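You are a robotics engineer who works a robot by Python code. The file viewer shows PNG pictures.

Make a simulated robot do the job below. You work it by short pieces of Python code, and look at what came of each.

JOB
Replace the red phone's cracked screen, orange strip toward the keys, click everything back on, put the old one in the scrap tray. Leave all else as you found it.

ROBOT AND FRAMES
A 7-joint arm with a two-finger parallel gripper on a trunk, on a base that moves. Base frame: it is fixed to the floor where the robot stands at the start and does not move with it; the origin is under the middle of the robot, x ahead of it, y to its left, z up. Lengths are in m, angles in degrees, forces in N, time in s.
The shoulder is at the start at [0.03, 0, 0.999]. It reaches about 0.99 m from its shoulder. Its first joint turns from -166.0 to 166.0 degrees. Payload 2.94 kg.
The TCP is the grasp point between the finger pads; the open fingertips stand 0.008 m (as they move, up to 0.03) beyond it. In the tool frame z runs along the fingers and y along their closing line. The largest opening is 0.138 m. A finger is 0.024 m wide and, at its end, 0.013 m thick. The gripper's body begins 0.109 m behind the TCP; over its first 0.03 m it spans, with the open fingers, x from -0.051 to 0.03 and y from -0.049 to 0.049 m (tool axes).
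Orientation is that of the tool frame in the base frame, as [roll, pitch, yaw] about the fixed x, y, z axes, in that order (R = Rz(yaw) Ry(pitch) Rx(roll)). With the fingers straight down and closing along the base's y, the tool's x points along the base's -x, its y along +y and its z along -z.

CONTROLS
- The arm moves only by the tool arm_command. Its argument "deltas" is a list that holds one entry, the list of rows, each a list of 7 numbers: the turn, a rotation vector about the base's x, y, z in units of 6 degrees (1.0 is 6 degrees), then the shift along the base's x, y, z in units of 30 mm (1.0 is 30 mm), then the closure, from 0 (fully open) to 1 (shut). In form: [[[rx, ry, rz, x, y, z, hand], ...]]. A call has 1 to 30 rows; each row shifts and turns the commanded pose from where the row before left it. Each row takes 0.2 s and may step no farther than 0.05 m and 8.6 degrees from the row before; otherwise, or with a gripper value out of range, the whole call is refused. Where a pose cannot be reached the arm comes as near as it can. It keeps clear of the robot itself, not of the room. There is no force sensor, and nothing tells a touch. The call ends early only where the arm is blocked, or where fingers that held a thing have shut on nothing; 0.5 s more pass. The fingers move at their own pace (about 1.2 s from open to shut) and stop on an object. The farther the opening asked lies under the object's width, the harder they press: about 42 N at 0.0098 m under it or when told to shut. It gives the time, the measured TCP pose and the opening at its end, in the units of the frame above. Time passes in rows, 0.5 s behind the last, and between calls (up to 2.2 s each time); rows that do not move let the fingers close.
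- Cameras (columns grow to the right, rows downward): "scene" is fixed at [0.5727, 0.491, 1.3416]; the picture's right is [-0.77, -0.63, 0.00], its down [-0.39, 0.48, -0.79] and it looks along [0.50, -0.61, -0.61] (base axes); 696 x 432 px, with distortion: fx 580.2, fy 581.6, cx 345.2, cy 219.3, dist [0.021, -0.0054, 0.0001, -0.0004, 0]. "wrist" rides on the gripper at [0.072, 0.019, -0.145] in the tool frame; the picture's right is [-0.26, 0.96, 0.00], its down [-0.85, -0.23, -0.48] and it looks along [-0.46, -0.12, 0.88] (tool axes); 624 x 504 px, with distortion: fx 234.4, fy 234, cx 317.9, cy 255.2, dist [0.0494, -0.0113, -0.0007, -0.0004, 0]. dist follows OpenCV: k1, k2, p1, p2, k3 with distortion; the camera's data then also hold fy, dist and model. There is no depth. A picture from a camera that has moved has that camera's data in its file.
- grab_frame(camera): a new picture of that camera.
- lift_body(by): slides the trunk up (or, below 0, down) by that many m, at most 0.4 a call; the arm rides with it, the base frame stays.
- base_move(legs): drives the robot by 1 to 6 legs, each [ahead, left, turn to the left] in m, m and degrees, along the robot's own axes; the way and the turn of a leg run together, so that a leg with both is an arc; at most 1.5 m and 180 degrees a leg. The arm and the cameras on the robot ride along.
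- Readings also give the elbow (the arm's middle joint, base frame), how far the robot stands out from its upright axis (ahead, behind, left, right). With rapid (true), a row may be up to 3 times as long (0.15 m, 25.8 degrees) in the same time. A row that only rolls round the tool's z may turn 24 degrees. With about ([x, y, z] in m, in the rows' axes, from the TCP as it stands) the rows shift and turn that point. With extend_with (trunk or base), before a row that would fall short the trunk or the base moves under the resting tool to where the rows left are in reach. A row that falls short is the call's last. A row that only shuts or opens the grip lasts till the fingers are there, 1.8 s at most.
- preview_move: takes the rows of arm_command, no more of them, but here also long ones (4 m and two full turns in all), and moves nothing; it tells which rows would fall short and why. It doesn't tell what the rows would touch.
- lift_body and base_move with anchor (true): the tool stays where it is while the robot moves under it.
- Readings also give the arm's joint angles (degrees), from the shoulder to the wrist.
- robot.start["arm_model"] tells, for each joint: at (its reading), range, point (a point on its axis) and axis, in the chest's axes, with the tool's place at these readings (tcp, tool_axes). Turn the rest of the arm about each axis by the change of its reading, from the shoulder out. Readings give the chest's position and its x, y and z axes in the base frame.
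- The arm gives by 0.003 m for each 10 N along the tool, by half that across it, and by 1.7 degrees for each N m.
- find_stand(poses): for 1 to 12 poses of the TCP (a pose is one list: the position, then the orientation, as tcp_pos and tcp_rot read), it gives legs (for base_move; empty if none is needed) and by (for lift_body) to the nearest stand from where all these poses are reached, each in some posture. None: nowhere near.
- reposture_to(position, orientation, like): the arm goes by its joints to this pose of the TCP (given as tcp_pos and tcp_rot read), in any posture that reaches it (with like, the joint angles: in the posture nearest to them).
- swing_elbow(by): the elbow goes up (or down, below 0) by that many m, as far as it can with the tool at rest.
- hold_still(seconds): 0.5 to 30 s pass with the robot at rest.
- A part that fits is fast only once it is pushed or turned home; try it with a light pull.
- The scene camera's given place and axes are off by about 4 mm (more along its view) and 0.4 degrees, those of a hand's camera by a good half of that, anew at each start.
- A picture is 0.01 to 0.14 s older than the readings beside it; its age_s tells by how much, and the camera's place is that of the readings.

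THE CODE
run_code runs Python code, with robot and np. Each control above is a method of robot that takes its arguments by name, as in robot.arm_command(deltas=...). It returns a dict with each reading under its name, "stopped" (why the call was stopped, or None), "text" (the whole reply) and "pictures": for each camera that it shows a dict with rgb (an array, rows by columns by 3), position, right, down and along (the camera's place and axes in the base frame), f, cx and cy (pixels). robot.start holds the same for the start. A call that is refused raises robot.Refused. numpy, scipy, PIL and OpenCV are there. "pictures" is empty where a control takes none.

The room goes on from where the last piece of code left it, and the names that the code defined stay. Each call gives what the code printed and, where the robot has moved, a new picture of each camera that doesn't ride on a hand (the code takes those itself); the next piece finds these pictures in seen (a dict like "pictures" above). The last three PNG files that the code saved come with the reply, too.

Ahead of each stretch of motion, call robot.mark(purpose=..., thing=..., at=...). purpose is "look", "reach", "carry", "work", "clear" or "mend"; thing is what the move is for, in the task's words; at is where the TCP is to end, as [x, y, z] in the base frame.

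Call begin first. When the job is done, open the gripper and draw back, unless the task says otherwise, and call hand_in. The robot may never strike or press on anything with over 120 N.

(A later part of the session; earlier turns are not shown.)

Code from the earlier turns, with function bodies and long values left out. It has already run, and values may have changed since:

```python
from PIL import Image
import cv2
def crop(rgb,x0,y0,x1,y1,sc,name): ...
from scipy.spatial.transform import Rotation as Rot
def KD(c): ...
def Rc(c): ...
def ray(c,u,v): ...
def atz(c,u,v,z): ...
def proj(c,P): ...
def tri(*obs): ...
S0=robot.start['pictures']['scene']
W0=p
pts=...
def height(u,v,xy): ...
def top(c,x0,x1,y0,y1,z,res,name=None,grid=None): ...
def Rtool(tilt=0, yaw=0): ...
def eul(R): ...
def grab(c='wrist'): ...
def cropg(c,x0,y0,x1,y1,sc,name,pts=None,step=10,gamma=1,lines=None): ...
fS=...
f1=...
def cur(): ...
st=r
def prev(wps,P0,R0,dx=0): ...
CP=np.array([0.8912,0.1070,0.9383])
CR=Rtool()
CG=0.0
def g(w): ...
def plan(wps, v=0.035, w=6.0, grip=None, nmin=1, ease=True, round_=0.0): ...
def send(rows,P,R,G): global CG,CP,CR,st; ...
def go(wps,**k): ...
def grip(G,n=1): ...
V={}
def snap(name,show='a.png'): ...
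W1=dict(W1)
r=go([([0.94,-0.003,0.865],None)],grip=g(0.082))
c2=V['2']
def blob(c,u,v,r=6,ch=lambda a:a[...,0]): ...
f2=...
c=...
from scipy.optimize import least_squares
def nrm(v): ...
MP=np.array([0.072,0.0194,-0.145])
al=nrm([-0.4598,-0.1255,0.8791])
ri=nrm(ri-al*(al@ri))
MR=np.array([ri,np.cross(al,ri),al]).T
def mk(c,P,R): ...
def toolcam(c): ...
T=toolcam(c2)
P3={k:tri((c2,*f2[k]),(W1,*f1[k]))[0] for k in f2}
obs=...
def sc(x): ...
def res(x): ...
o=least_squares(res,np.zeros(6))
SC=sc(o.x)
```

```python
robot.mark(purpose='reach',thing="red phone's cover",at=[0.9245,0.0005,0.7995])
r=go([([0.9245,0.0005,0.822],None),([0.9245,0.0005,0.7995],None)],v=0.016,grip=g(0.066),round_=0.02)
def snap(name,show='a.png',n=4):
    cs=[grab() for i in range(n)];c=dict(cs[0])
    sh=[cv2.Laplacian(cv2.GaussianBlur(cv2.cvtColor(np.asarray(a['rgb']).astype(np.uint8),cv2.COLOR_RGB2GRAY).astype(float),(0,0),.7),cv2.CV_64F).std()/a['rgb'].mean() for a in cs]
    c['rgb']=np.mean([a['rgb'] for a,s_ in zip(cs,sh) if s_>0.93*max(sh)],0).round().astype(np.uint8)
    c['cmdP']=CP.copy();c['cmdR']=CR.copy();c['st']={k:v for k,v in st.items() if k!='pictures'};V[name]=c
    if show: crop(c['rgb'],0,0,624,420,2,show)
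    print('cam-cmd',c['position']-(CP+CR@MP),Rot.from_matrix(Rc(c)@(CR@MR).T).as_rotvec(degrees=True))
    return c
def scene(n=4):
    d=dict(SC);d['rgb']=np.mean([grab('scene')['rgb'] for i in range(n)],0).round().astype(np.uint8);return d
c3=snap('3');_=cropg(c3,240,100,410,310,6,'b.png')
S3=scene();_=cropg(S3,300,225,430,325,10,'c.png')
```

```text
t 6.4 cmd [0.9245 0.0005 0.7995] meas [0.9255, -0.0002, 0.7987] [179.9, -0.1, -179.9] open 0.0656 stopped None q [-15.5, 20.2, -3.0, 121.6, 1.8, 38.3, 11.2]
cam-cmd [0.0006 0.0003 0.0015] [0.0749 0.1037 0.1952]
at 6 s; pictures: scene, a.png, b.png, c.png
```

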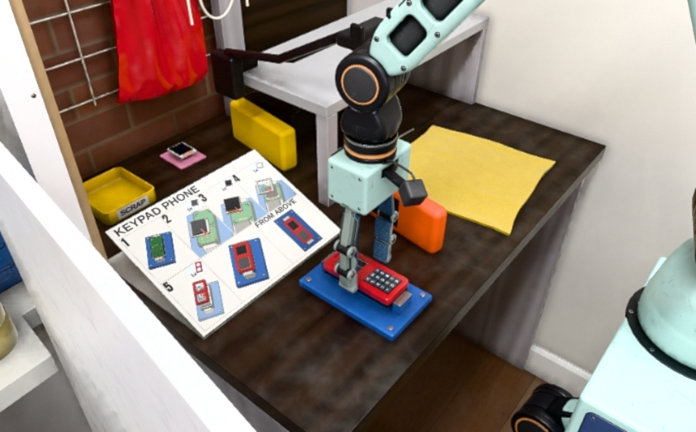

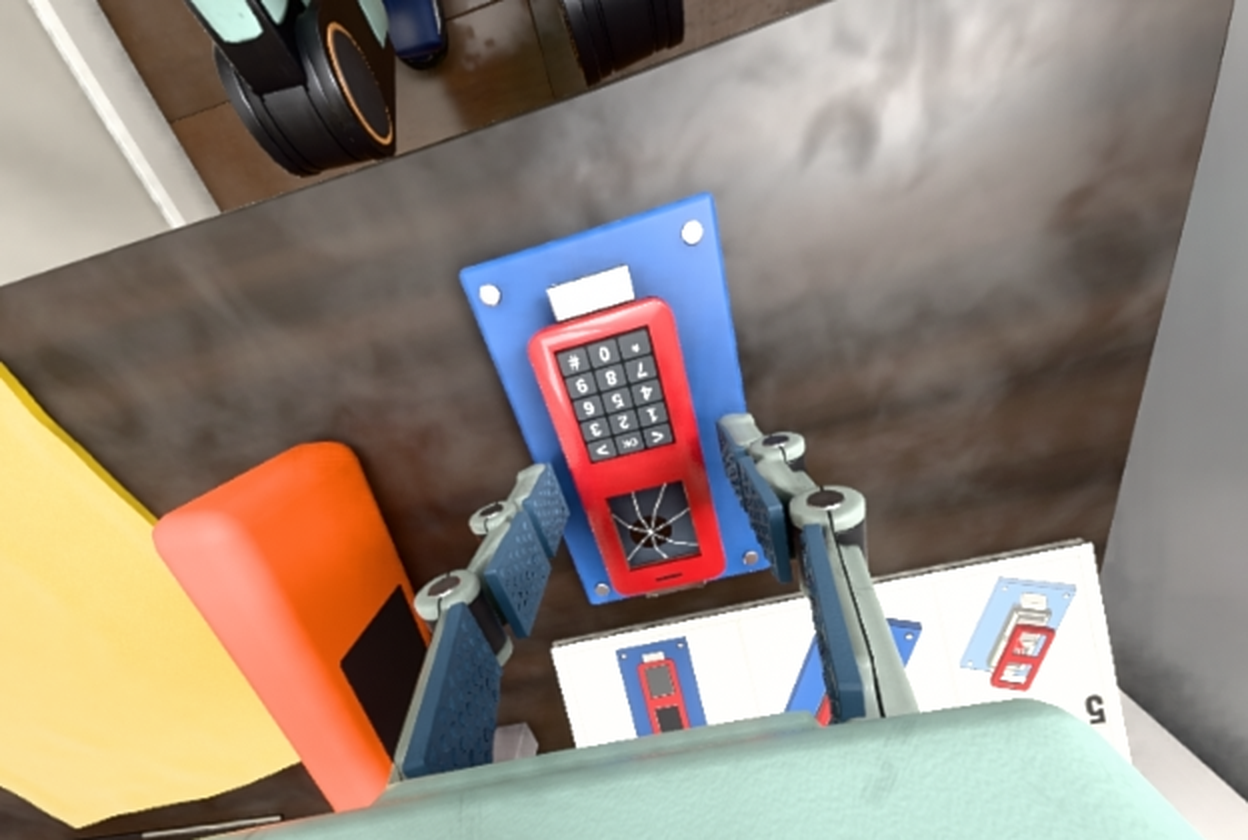

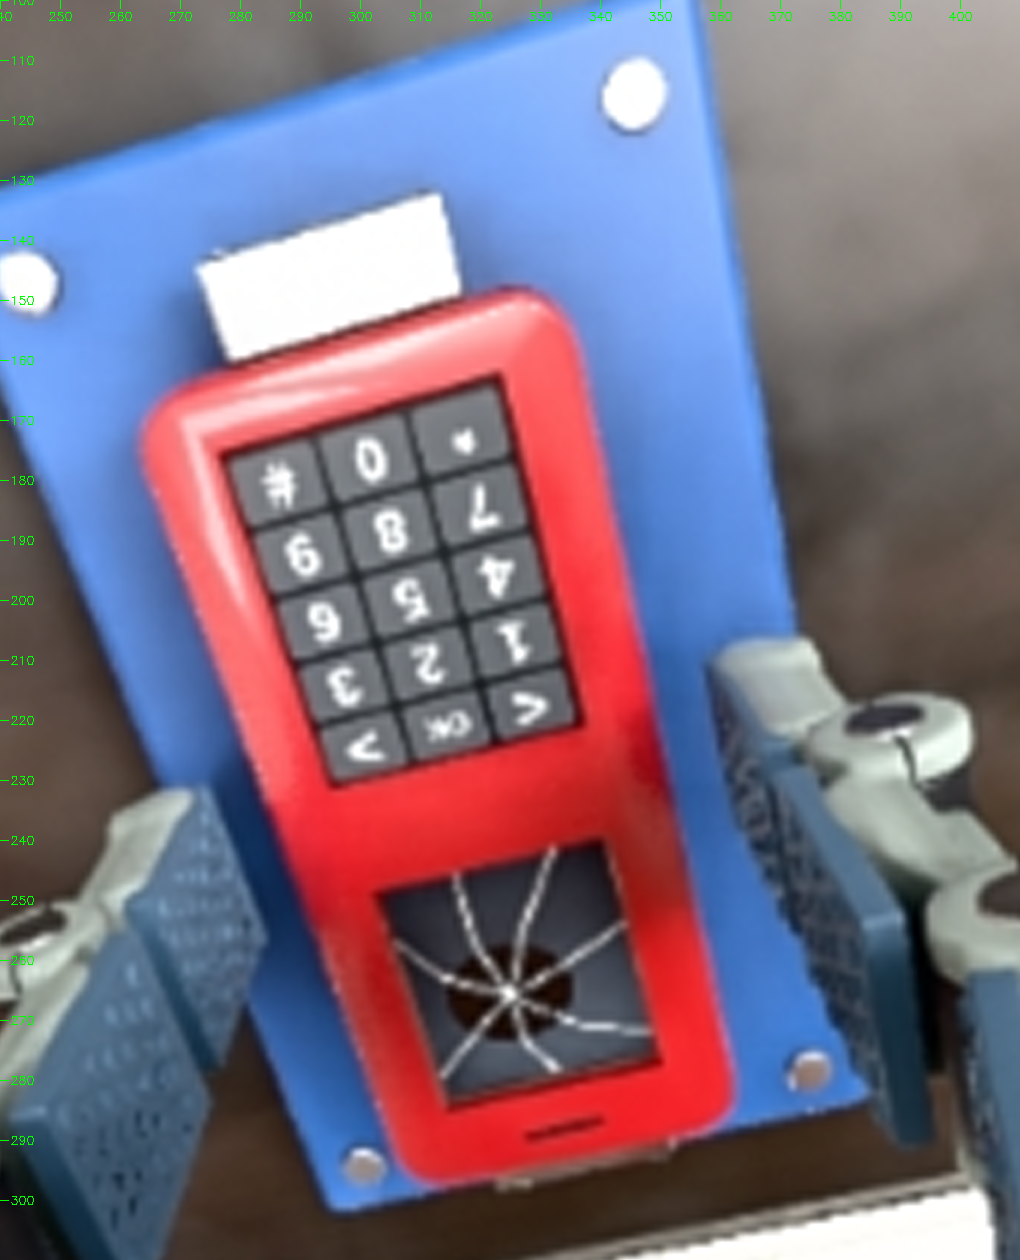

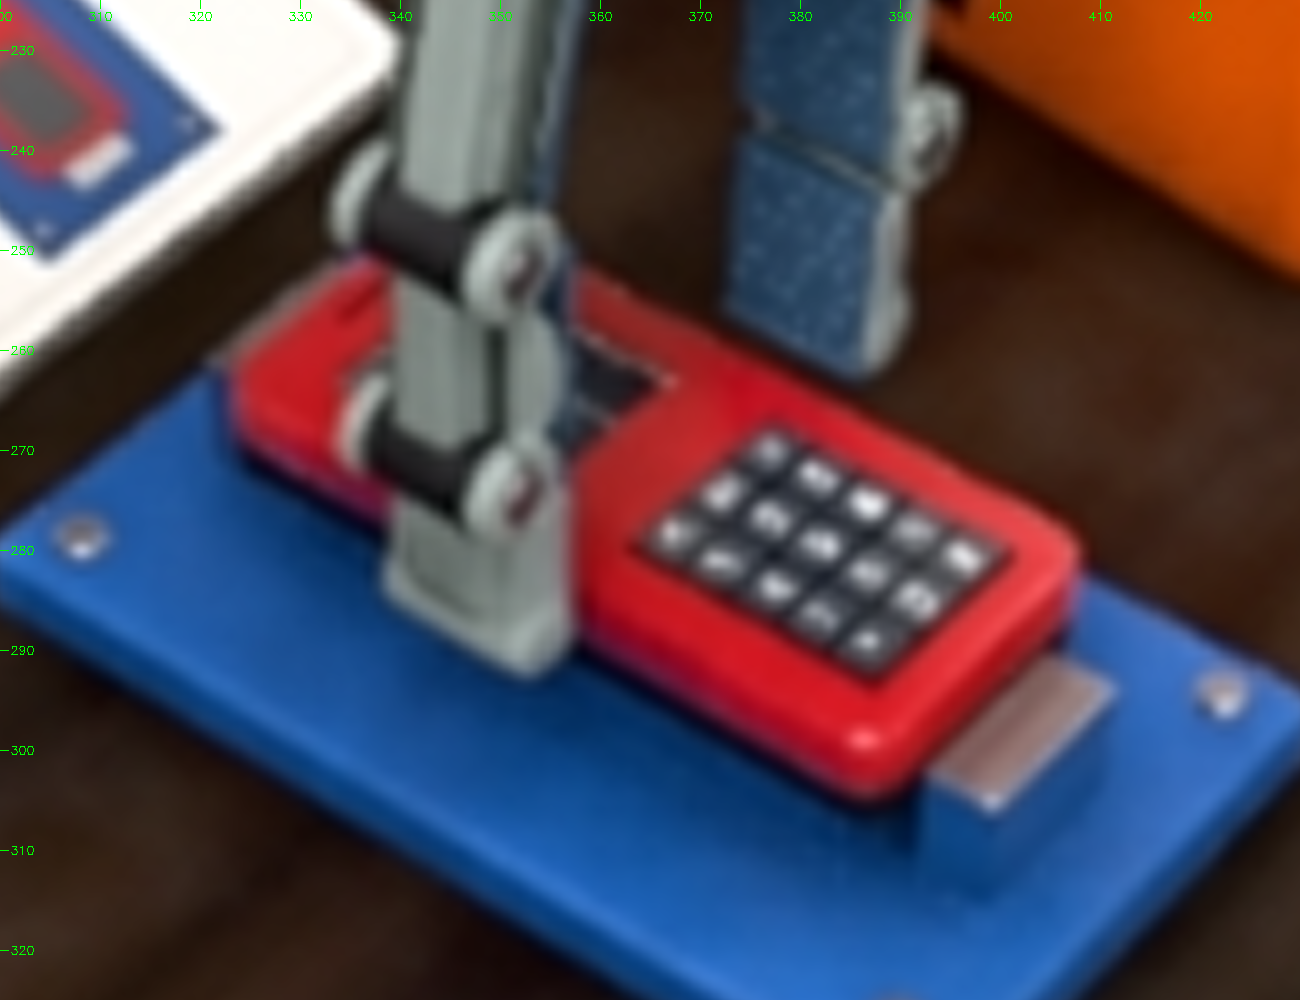

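```python
f3={'sNL':blob(c3,345.7,115.5,9),'sNR':blob(c3,244.5,147.2,9),'sFL':blob(c3,375,278.5,5),'sFR':blob(c3,300.6,294.4,5),'crack':(324.8,265.6),'kNL':(323.3,162.0),'kNR':(276.3,175.6),'kFL':(337.2,220.9),'kFR':(295.5,231.6),'wNL':(341.0,239.6),'wNR':(302.3,248.8),'wFL':(350.5,277.1),'wFR':(314.4,285.1),'ear':(334.0,288.1),'cNL':(313.5,132.0),'cNR':(272.5,144.3)}
f2['sFR']=blob(c2,302.5,253.3,5)
OBS={'1':f1,'2':f2,'3':f3};OS=dict(fS)
# fingertip observations in wrist camera: opening -> list of (sx,sy,u,v)
FT={0.1378:[(1,-1,222.3,253.5),(-1,-1,236.6,279.3),(1,1,416.5,205.0),(-1,1,418.7,236.8)],0.0815:[(1,-1,264.8,234.3),(-1,-1,275.3,260),(1,1,368.3,208)],0.0656:[(1,-1,274.3,231.3),(-1,-1,284.4,256.7),(1,1,357.0,210.0)]}
FTS=[('2',0.0815,1,-1,383.8,218.8),('2',0.0815,-1,-1,369.7,212.0),('3',0.0656,1,-1,385.2,263.2),('3',0.0656,-1,-1,372.3,256.0)]
def prior(c):
    Rm=Rot.from_euler('xyz',c['st']['tcp_rot'],degrees=True).as_matrix();Rk=Rc(c)@MR.T
    R=Rot.from_matrix([c['cmdR'],Rm,Rk]).mean().as_matrix()
    return (c['cmdP']+np.array(c['st']['tcp_pos'])+c['position']-R@MP)/3,R
def BA(extra=None,verbose=True):
    global MP2,MR2,SC,POSE,PT,ZF,CAM
    vs=list(OBS);cnt={}
    for o in list(OBS.values())+[OS]:
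        for k in o: cnt[k]=cnt.get(k,0)+1
    names=[k for k in cnt if cnt[k]>1];ws=list(FT)
    pr={k:prior(V[k]) for k in vs}
    X0=np.array([tri(*([(V[v],*OBS[v][k]) for v in vs if k in OBS[v]]+([(SC,*OS[k])] if k in OS else [])))[0] for k in names])
    def un(x):
        mp=MP+x[:3];mr=Rot.from_rotvec(x[3:6]).as_matrix()@MR;s_=sc(x[6:12]);i=12;po={}
        for v in vs: po[v]=(pr[v][0]+x[i:i+3],Rot.from_rotvec(x[i+3:i+6]).as_matrix()@pr[v][1]);i+=6
        zf=dict(zip(ws,x[i:i+len(ws)]));i+=len(ws)
        return mp,mr,s_,po,zf,dict(zip(names,x[i:].reshape(-1,3)))
    def res(x):
        mp,mr,s_,po,zf,pt=un(x);r=[x[:3]/.002,x[3:6]/np.radians(.25),x[6:9]/.005,x[9:12]/np.radians(.4)]
        for j,v in enumerate(vs):
            r+=[x[12+6*j:15+6*j]/.0004,x[15+6*j:18+6*j]/np.radians(.08)]
            P,R=po[v];c=mk(V[v],P+R@mp,R@mr);ks=[k for k in OBS[v] if k in pt]
            if ks: r.append(((proj(c,[pt[k] for k in ks])-[OBS[v][k] for k in ks])/.3).ravel())
        ks=[k for k in OS if k in pt];r.append(((proj(s_,[pt[k] for k in ks])-[OS[k] for k in ks])/.5).ravel())
        T=mk(W0,mp,mr)
        for w in ws: r.append(((proj(T,[[a*.012,b*w/2,zf[w]] for a,b,u,v in FT[w]])-[(u,v) for a,b,u,v in FT[w]])/.4).ravel())
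        r.append([(zf[0.1378]-.008)/.0005])
        for v,w,a,b,uu,vv in FTS:
            P,R=po[v];r.append((proj(s_,P+R@[a*.012,b*w/2,zf[w]])[0]-[uu,vv])/.5)
        if extra: r.append(extra(pt))
        return np.concatenate(r)
    x0=np.r_[np.zeros(12+6*len(vs)),[.025]*len(ws),X0.ravel()]
    o=least_squares(res,x0,x_scale=1e-3,loss='soft_l1',f_scale=1.5)
    MP2,MR2,SC,POSE,ZF,PT=un(o.x)
    CAM={v:mk(V[v],POSE[v][0]+POSE[v][1]@MP2,POSE[v][1]@MR2) for v in vs}
    print('rms',np.sqrt((o.fun**2).mean()),'mount',o.x[:3],np.degrees(o.x[3:6]),{k:round(v,4) for k,v in ZF.items()})
    if verbose:
        for v in vs: print(v,'pose-cmd',POSE[v][0]-V[v]['cmdP'],Rot.from_matrix(POSE[v][1]@V[v]['cmdR'].T).as_rotvec(degrees=True))
        for k in PT: print(k,PT[k])
def flat(pt):
    r=[]
    for grp in (['sNL','sNR','sFL','sFR'],['kNL','kNR','kFL','kFR','wNL','wNR','wFL','wFR','ear'],['cNL','cNR']):
        z=np.array([pt[k][2] for k in grp]);r+=list((z-z.mean())/.0002)
    return np.array(r)
BA(flat)
_=top(CAM['3'],0.85,1.0,-0.05,0.05,0.774,0.00013,'b.png',0.01)
def rect(x0,x1,y0,y1,z): return np.array([[x0,y0,z],[x1,y0,z],[x1,y1,z],[x0,y1,z]])
# side profile from the scene camera
def sidey(c,x0,x1,z0,z1,y,res,name):
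    xs=np.arange(x1,x0,-res);zs=np.arange(z1,z0,-res);Z,X=np.meshgrid(zs,xs,indexing='ij')
    uv=proj(c,np.c_[X.ravel(),np.full(X.size,y),Z.ravel()]).reshape(*X.shape,2).astype(np.float32)
    im=cv2.remap(np.asarray(c['rgb']).astype(np.uint8),uv[...,0],uv[...,1],cv2.INTER_CUBIC)
    for z in np.arange(np.ceil(z0/.005)*.005,z1,.005):
        r=int(round((z1-z)/res));cv2.putText(im,'%.3f'%z,(14,r+4),0,.4,(0,255,0))
        for x in np.arange(np.ceil(x0/.01)*.01,x1,.01): cv2.circle(im,(int(round((x1-x)/res)),r),1,(0,255,0),-1)
    for x in np.arange(np.ceil(x0/.01)*.01,x1,.01): cv2.putText(im,'%.2f'%x,(int((x1-x)/res)-15,12),0,.4,(0,255,0))
    if name: Image.fromarray(im).save(name)
    return im
_=sidey(SC,0.84,1.01,0.74,0.80,0.0275,0.00013,'a.png')
```

```text
rms 0.48754845925688284 mount [-0.0007 -0.0008  0.0015] [ 0.0134  0.1489 -0.149 ] {0.1378: np.float64(0.0079), 0.0815: np.float64(0.0259), 0.0656: np.float64(0.0276)}
1 pose-cmd [-0.0003 -0.0002 -0.0003] [ 0.0072  0.024  -0.0384]
2 pose-cmd [ 0.0003  0.0001 -0.0002] [0.0908 0.0643 0.1197]
3 pose-cmd [ 0.0007 -0.0003  0.0003] [0.047  0.0673 0.0649]
sNL [0.8519 0.0401 0.7428]
sNR [ 0.8519 -0.0395  0.7428]
sFL [0.9993 0.0401 0.7428]
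crack [ 0.9555 -0.0025  0.7698]
kNL [0.8742 0.017  0.7737]
kNR [ 0.8742 -0.0166  0.7737]
kFL [0.9172 0.0168 0.7737]
kFR [ 0.9173 -0.0165  0.7737]
wNL [0.9332 0.0163 0.7737]
wNR [ 0.9332 -0.0156  0.7737]
wFL [0.9699 0.0164 0.7737]
wFR [ 0.9701 -0.0159  0.7737]
ear [0.9779 0.0001 0.7737]
cNL [0.8556 0.0151 0.7605]
cNR [ 0.8555 -0.0146  0.7605]
sFR [ 0.9994 -0.0396  0.7428]
at 6 s; pictures: b.png, a.png
```

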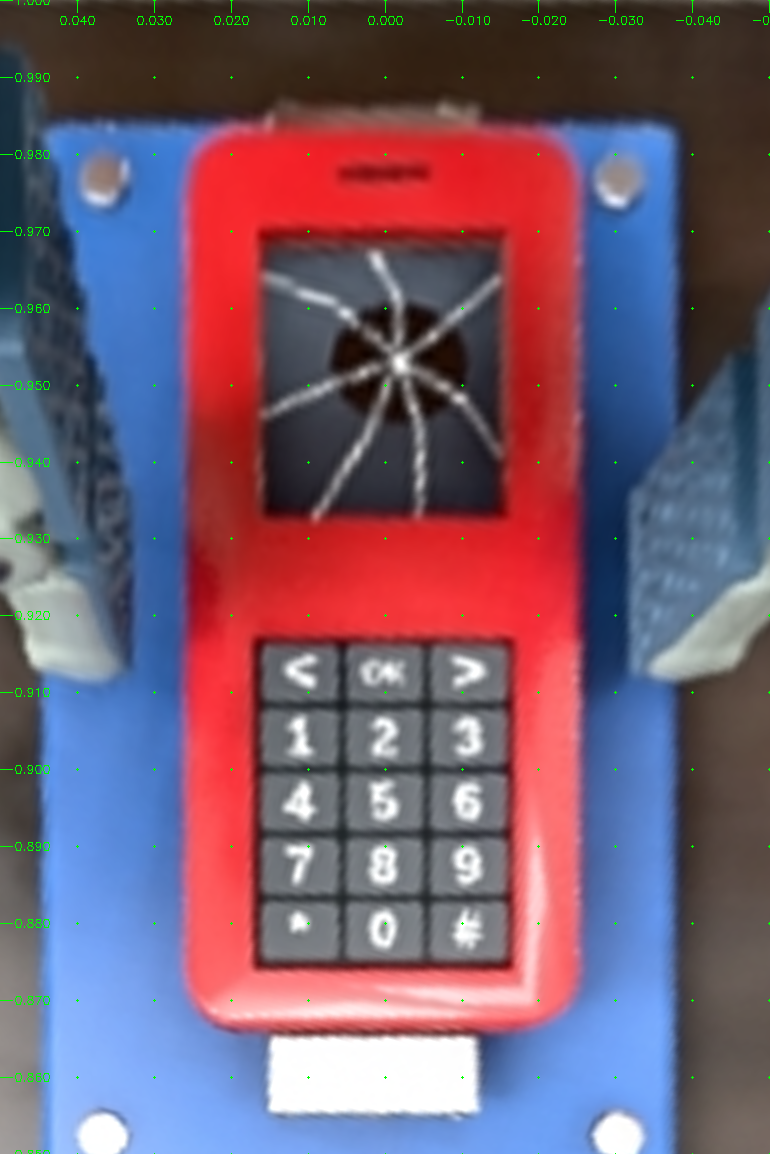

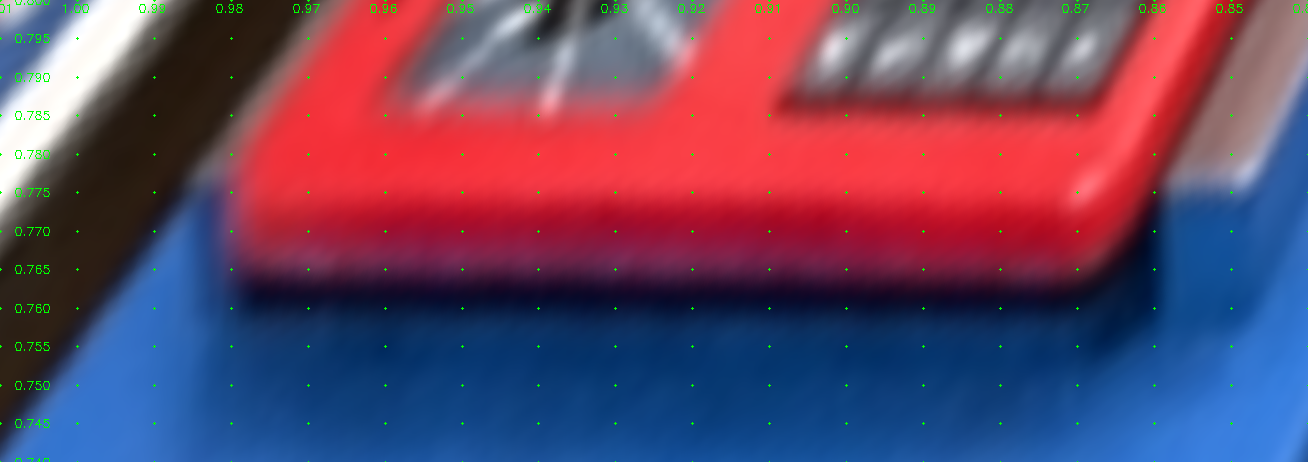

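```python
robot.mark(purpose='reach',thing="red phone's cover",at=[0.9248,0.0005,0.7935])
rows,P,R,G=plan([([0.9248,0.0005,0.7935],None)],v=0.004)
rows+= [[0,0,0,0,0,0,g(0.043)]]
r=send(rows,P,R,g(0.043))
c4=snap('4',None);_=cropg(c4,240,100,410,310,6,'b.png')
S4=scene();_=cropg(S4,300,225,430,325,10,'c.png')
```

```text
t 7.9 cmd [0.9248 0.0005 0.7935] meas [0.9244, -0.0008, 0.794] [180.0, -0.1, -179.9] open 0.052 stopped None q [-15.6, 21.0, -3.0, 121.9, 1.7, 37.3, 11.3]
cam-cmd [ 0.0006 -0.0004  0.0003] [-0.1171  0.1187  0.1293]
at 8 s; pictures: scene, b.png, c.png
```

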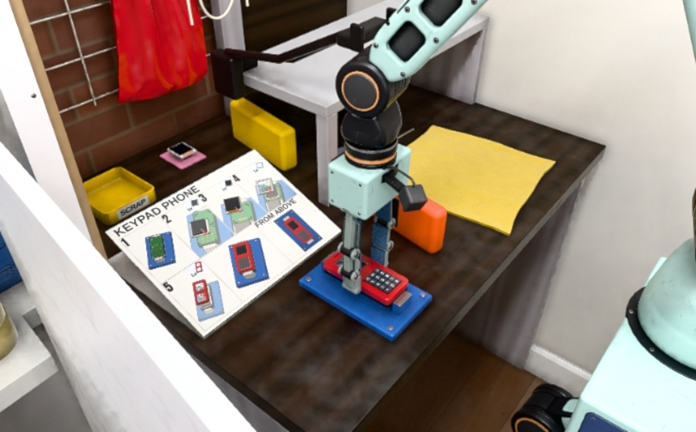

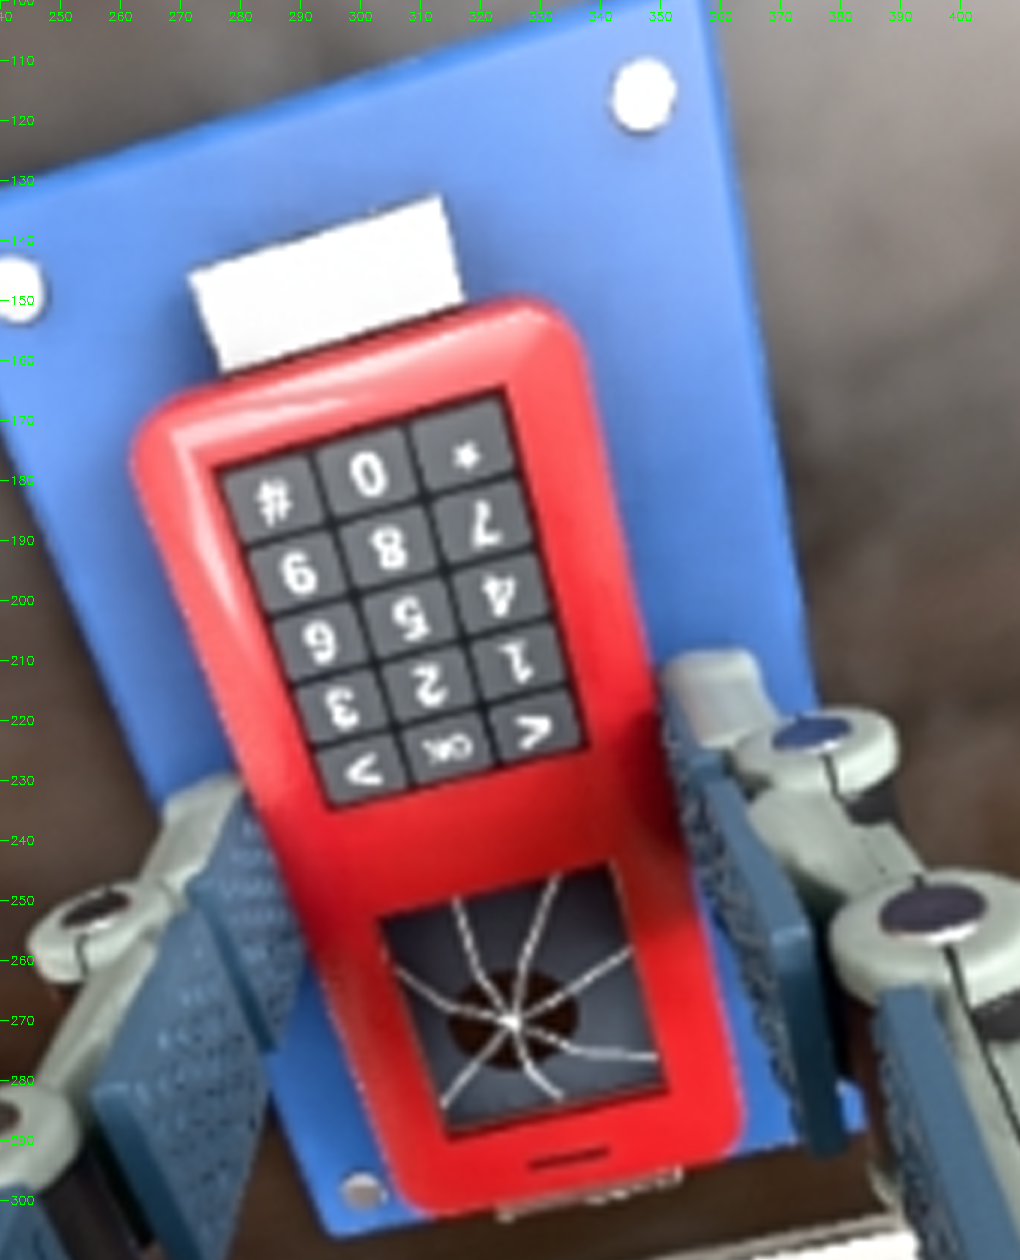

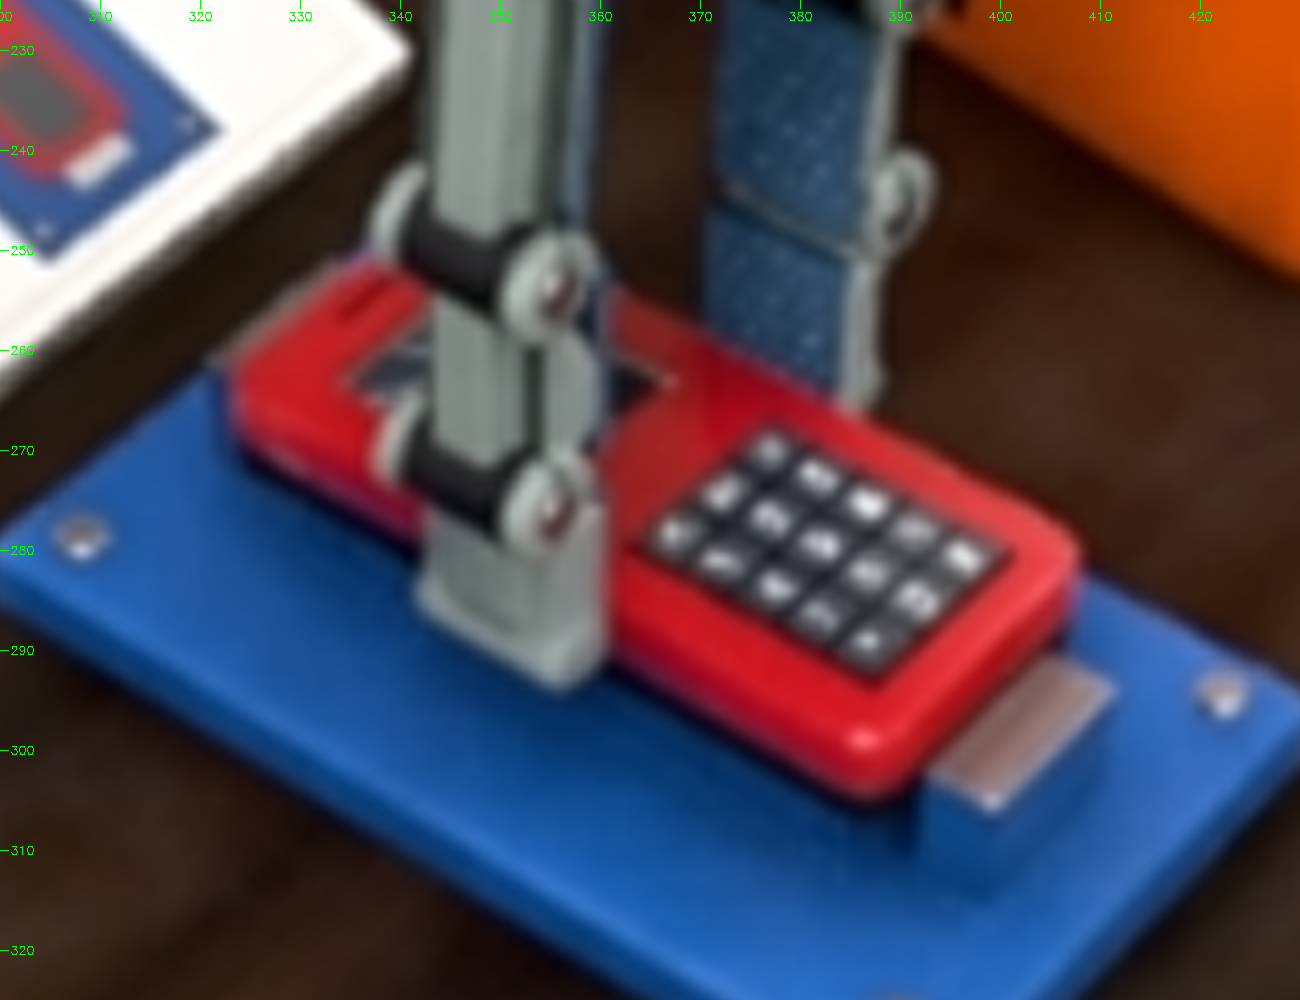

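```python
robot.mark(purpose='work',thing="red phone's cover",at=[0.9248,0.0005,0.8115])
r=go([([0.9248,0.0005,0.8115],None)],v=0.003)
c5=snap('5',None);_=cropg(c5,240,100,410,310,6,'b.png')
S5=scene();_=cropg(S5,300,215,430,325,10,'c.png')
```

```text
t 9.8 cmd [0.9248 0.0005 0.8115] meas [0.9254, 0.0008, 0.8096] [179.9, -0.1, -179.9] open 0.052 stopped None q [-15.6, 18.8, -3.0, 121.2, 1.6, 40.1, 11.4]
cam-cmd [ 0.0013 -0.0002  0.0001] [-0.0004  0.1384  0.2031]
at 10 s; pictures: scene, b.png, c.png
```

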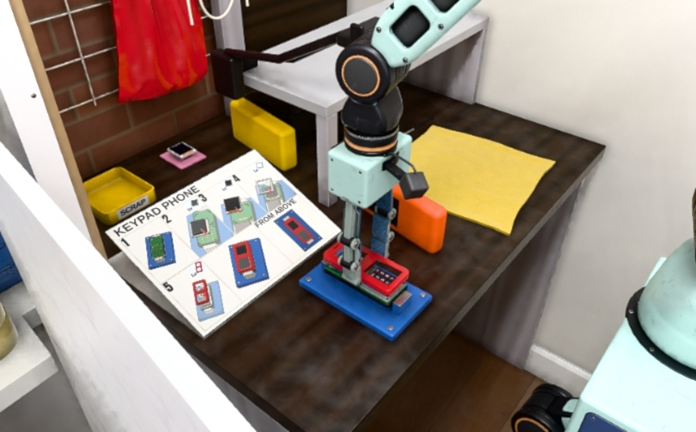

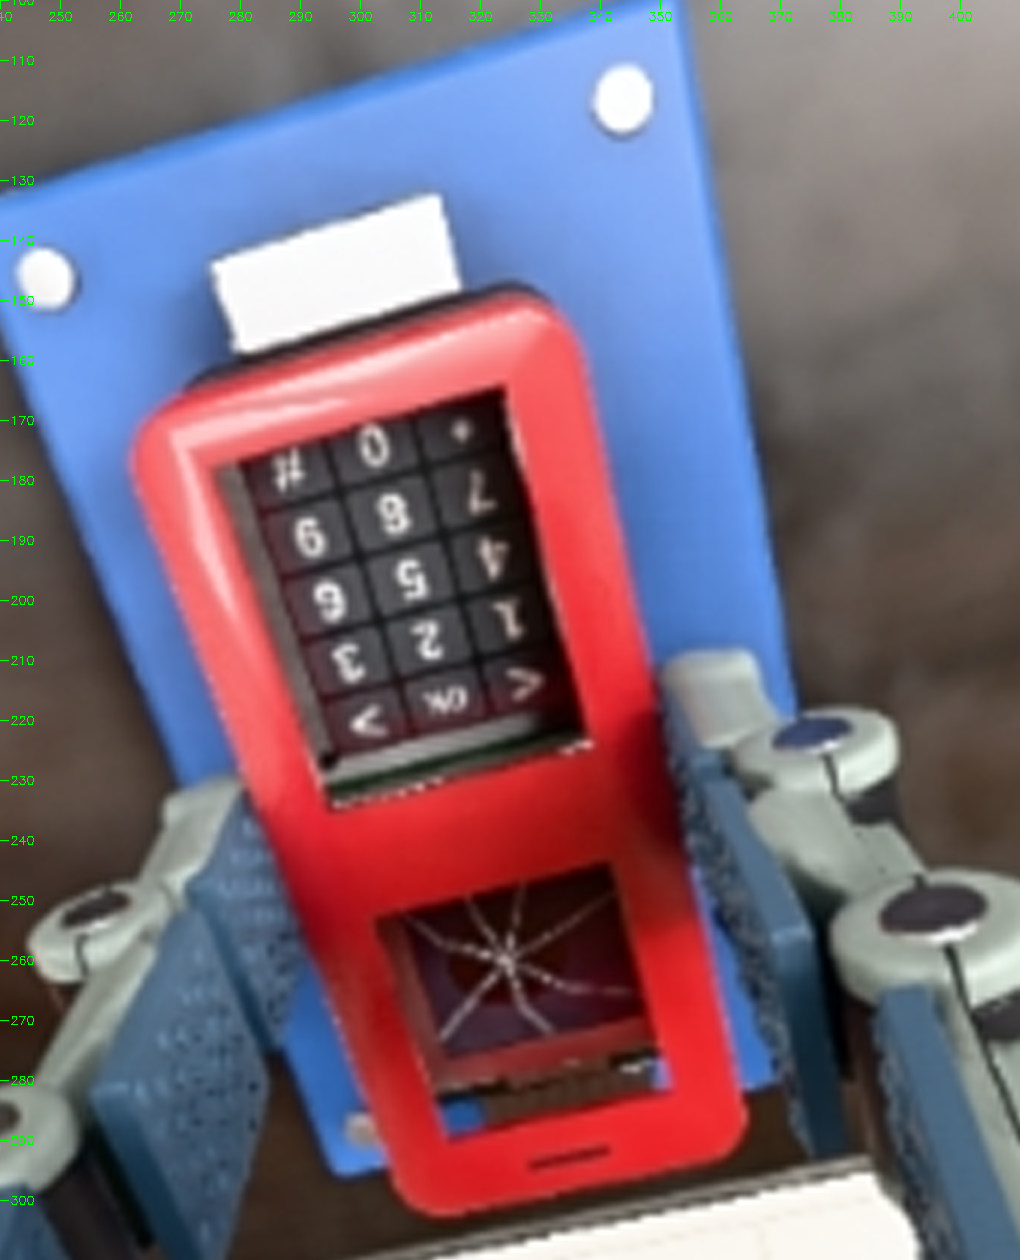

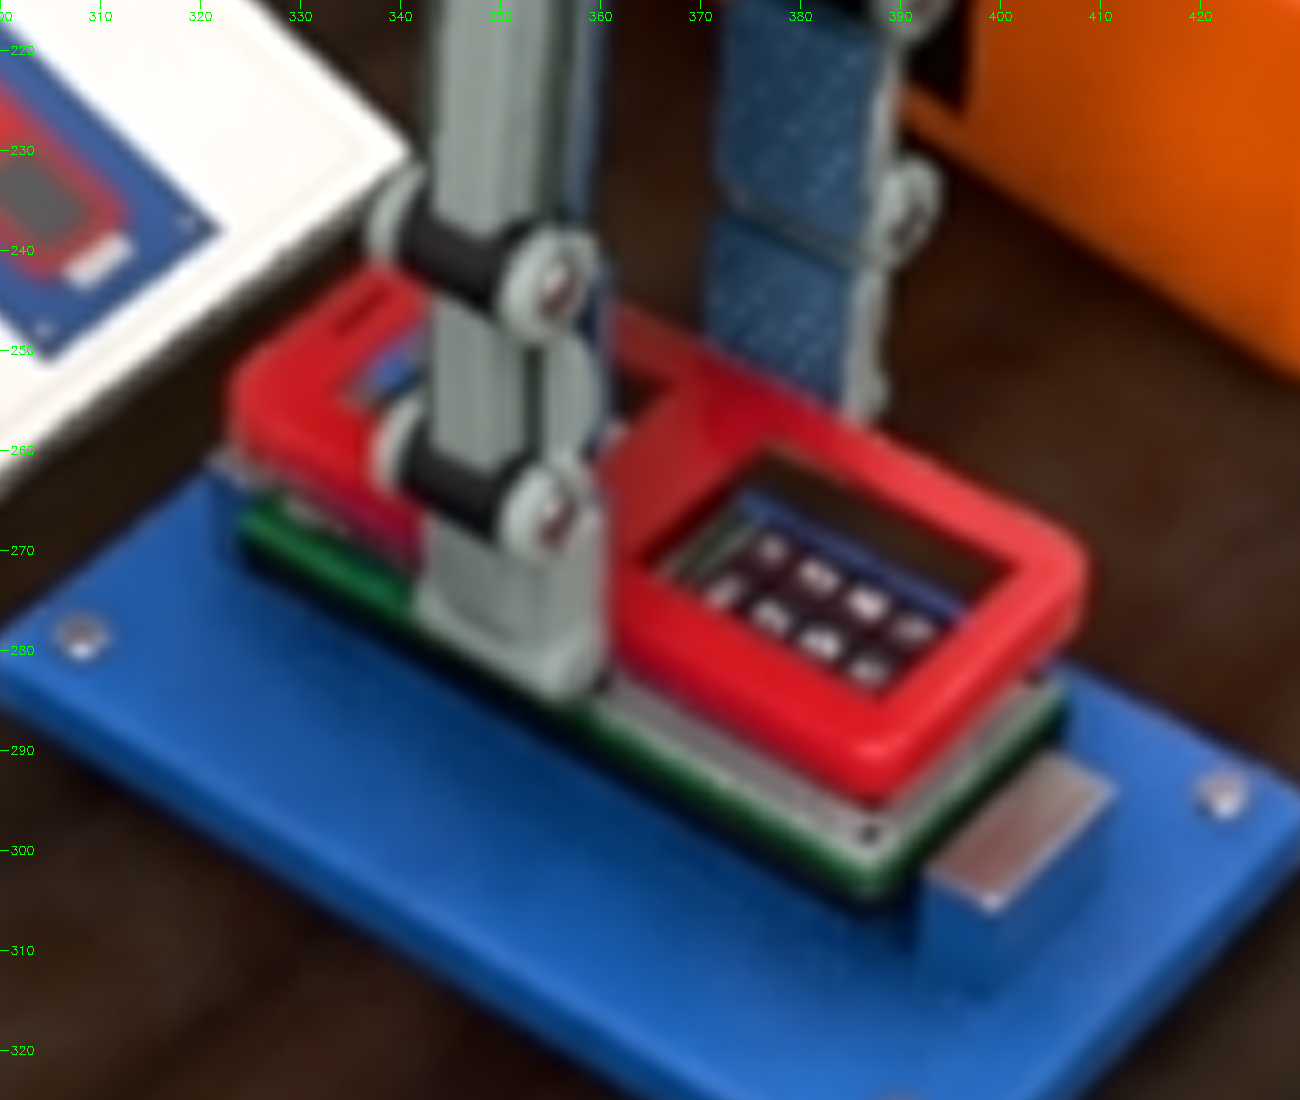

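```python
OBS['4']={'sNL':blob(c4,347,115.7,9),'sNR':blob(c4,242.3,148.2,9),'sFR':blob(c4,300.3,298.5,5),'crack':(325.3,270.3),'kNL':(324.2,164.2),'kNR':(275.2,178.1),'kFL':(338.2,224.5),'kFR':(295.0,235.4),'wNL':(342.0,243.3),'wNR':(302.2,252.8),'wFL':(351.5,281.7),'wFR':(314.6,289.7),'ear':(334.7,293.0),'cNL':(313.6,132.3),'cNR':(271.2,145.7)}
OBS['5']={'sNL':blob(c5,343.8,116.4,9),'sNR':blob(c5,247.6,146.3,9),'crack':(324.4,260.2),'cNL':(313.4,132.1),'cNR':(275.2,143.9)}
BA(flat,False)
def edgepts(c,A,B,n=30,half=4,sign=0,ch=None):
    im=np.asarray(c['rgb']).astype(np.float32);im=im.mean(2) if ch is None else ch(im).astype(np.float32)
    A=np.array(A,float);B=np.array(B,float);P=A+np.linspace(0,1,n)[:,None]*(B-A);uv=proj(c,P);t=proj(c,P+(B-A)*.001)-uv;t/=np.linalg.norm(t,axis=1)[:,None];nn=np.c_[-t[:,1],t[:,0]]
    s=np.arange(-half,half+.01,.1);out=[]
    for p,q in zip(uv,nn):
        if not(half+1<p[0]<im.shape[1]-half-2 and half+1<p[1]<im.shape[0]-half-2): continue
        from scipy.ndimage import map_coordinates,gaussian_filter1d
        pr=map_coordinates(im,[p[1]+s*q[1],p[0]+s*q[0]],order=1);d=gaussian_filter1d(pr,5,order=1)
        d=np.abs(d) if sign==0 else d*sign
        out.append(p+q*s[d.argmax()])
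    return out
for v in OBS:
    c=CAM[v];E=edgepts(c,[0.9,0.222,0.732],[1.02,0.222,0.732],half=6);F=edgepts(c,[0.797,-0.05,0.732],[0.797,0.1,0.732],half=6)
    print(v,[np.round(np.median([atz(c,*e,z)[1] for e in E]),4) for z in (0.726,0.729,0.732,0.735)],np.median([atz(c,*e,.732)[0] for e in F]))
_=sidey(SC,0.83,1.02,0.72,0.76,0.0502,0.00015,'a.png')
ims=[top(CAM[v],0.78,1.06,0.03,0.25,0.732,0.0005,None,0.05) for v in ('1','2','4')];Image.fromarray(np.hstack(ims)).save('b.png')
for z in (0.724,0.727,0.73,0.733,0.736,0.739):
    a=[top(CAM[v],0.83,1.0,0.1,0.2,z,0.001).mean(2) for v in ('2','4','5')]+[top(SC,0.83,1.0,0.1,0.2,z,0.001).mean(2)]
    a=[cv2.GaussianBlur(i,(0,0),1.2)-cv2.GaussianBlur(i,(0,0),4) for i in a]
    print(z,np.corrcoef(a[0].ravel(),a[1].ravel())[0,1],np.corrcoef(a[3].ravel(),a[1].ravel())[0,1])
```

```text
rms 0.4879844549531117 mount [-0.0006 -0.0006  0.0016] [ 0.0488  0.1034 -0.1414] {0.1378: np.float64(0.0079), 0.0815: np.float64(0.0258), 0.0656: np.float64(0.0275)}
1 [np.float64(0.2205), np.float64(0.2197), np.float64(0.2189), np.float64(0.2181)] 0.8016989894737329
2 [np.float64(0.2216), np.float64(0.2194), np.float64(0.2173), np.float64(0.2151)] 0.7981174581182319
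3 [np.float64(0.2232), np.float64(0.2204), np.float64(0.2176), np.float64(0.2148)] 0.7980715192406738
4 [np.float64(0.2235), np.float64(0.2206), np.float64(0.2177), np.float64(0.2148)] 0.7970492517196579
5 [np.float64(0.2228), np.float64(0.2201), np.float64(0.2174), np.float64(0.2148)] 0.7979174154364824
0.724 0.4508403679940492 0.14026419261541798
0.727 0.4171267266474917 0.20961077962053268
0.73 0.3962368240753926 0.24592642887260172
0.733 0.37612318429604774 0.11189946827553883
0.736 0.345925872693042 0.02156401522695156
0.739 0.31185042274840274 0.020140646554871373
at 10 s; pictures: a.png, b.png
```

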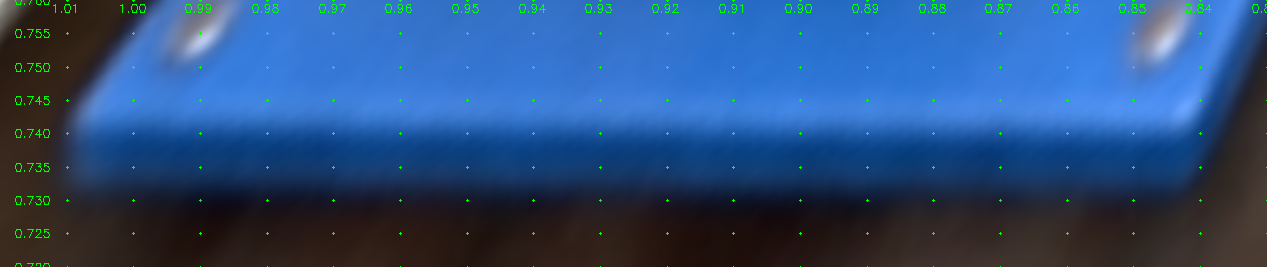

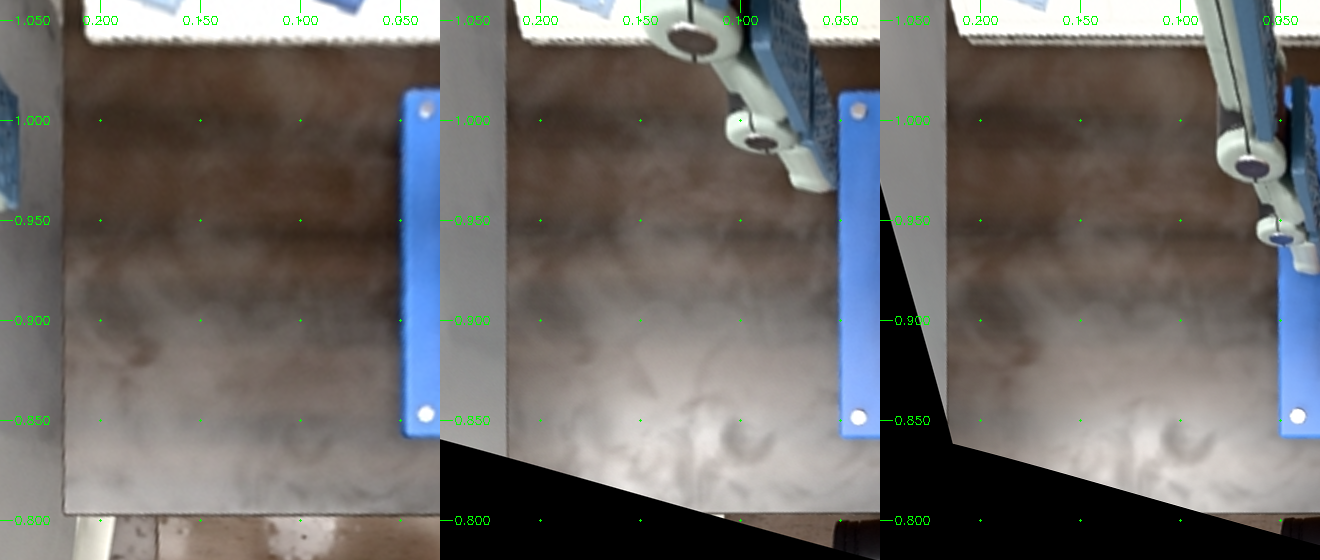

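```python
ZT=0.7305
def chain(*segs):
    # several planned stretches sent as one call
    global CP,CR,CG
    sv=(CP,CR,CG);rows=[]
    for s_ in segs:
        if isinstance(s_,float): rows.append([0,0,0,0,0,0,s_]);CG=s_
        else:
            r_,CP,CR,CG=plan(s_[0],**s_[1]);rows+=r_
    end=(CP,CR,CG);CP,CR,CG=sv
    return send(rows,*end)
COVER_ON=np.array([0.9248,0.0005,0.7935]);COVER_OFF=np.array([0.885,0.12,0.7615])
robot.mark(purpose='carry',thing="red phone's cover",at=COVER_OFF.tolist())
r=chain(([([0.9248,0.0005,0.826],None),([0.885,0.12,0.826],None),([0.885,0.12,0.768],None)],dict(v=0.028,round_=0.04)),([(COVER_OFF,None)],dict(v=0.004,ease=False)))
c6=snap('6');_=cropg(c6,100,140,270,340,6,'b.png')
S6=scene();_=cropg(S6,270,235,430,385,8,'c.png')
```

```text
t 12.3 cmd [0.885  0.12   0.7615] meas [0.8856, 0.1194, 0.7607] [179.9, -0.1, -179.9] open 0.052 stopped None q [-29.9, 26.0, 1.0, 121.1, -0.6, 33.0, 31.2]
cam-cmd [ 0.0014 -0.0012 -0.0007] [0.1117 0.095  0.1303]
at 12 s; pictures: scene, a.png, b.png, c.png
```

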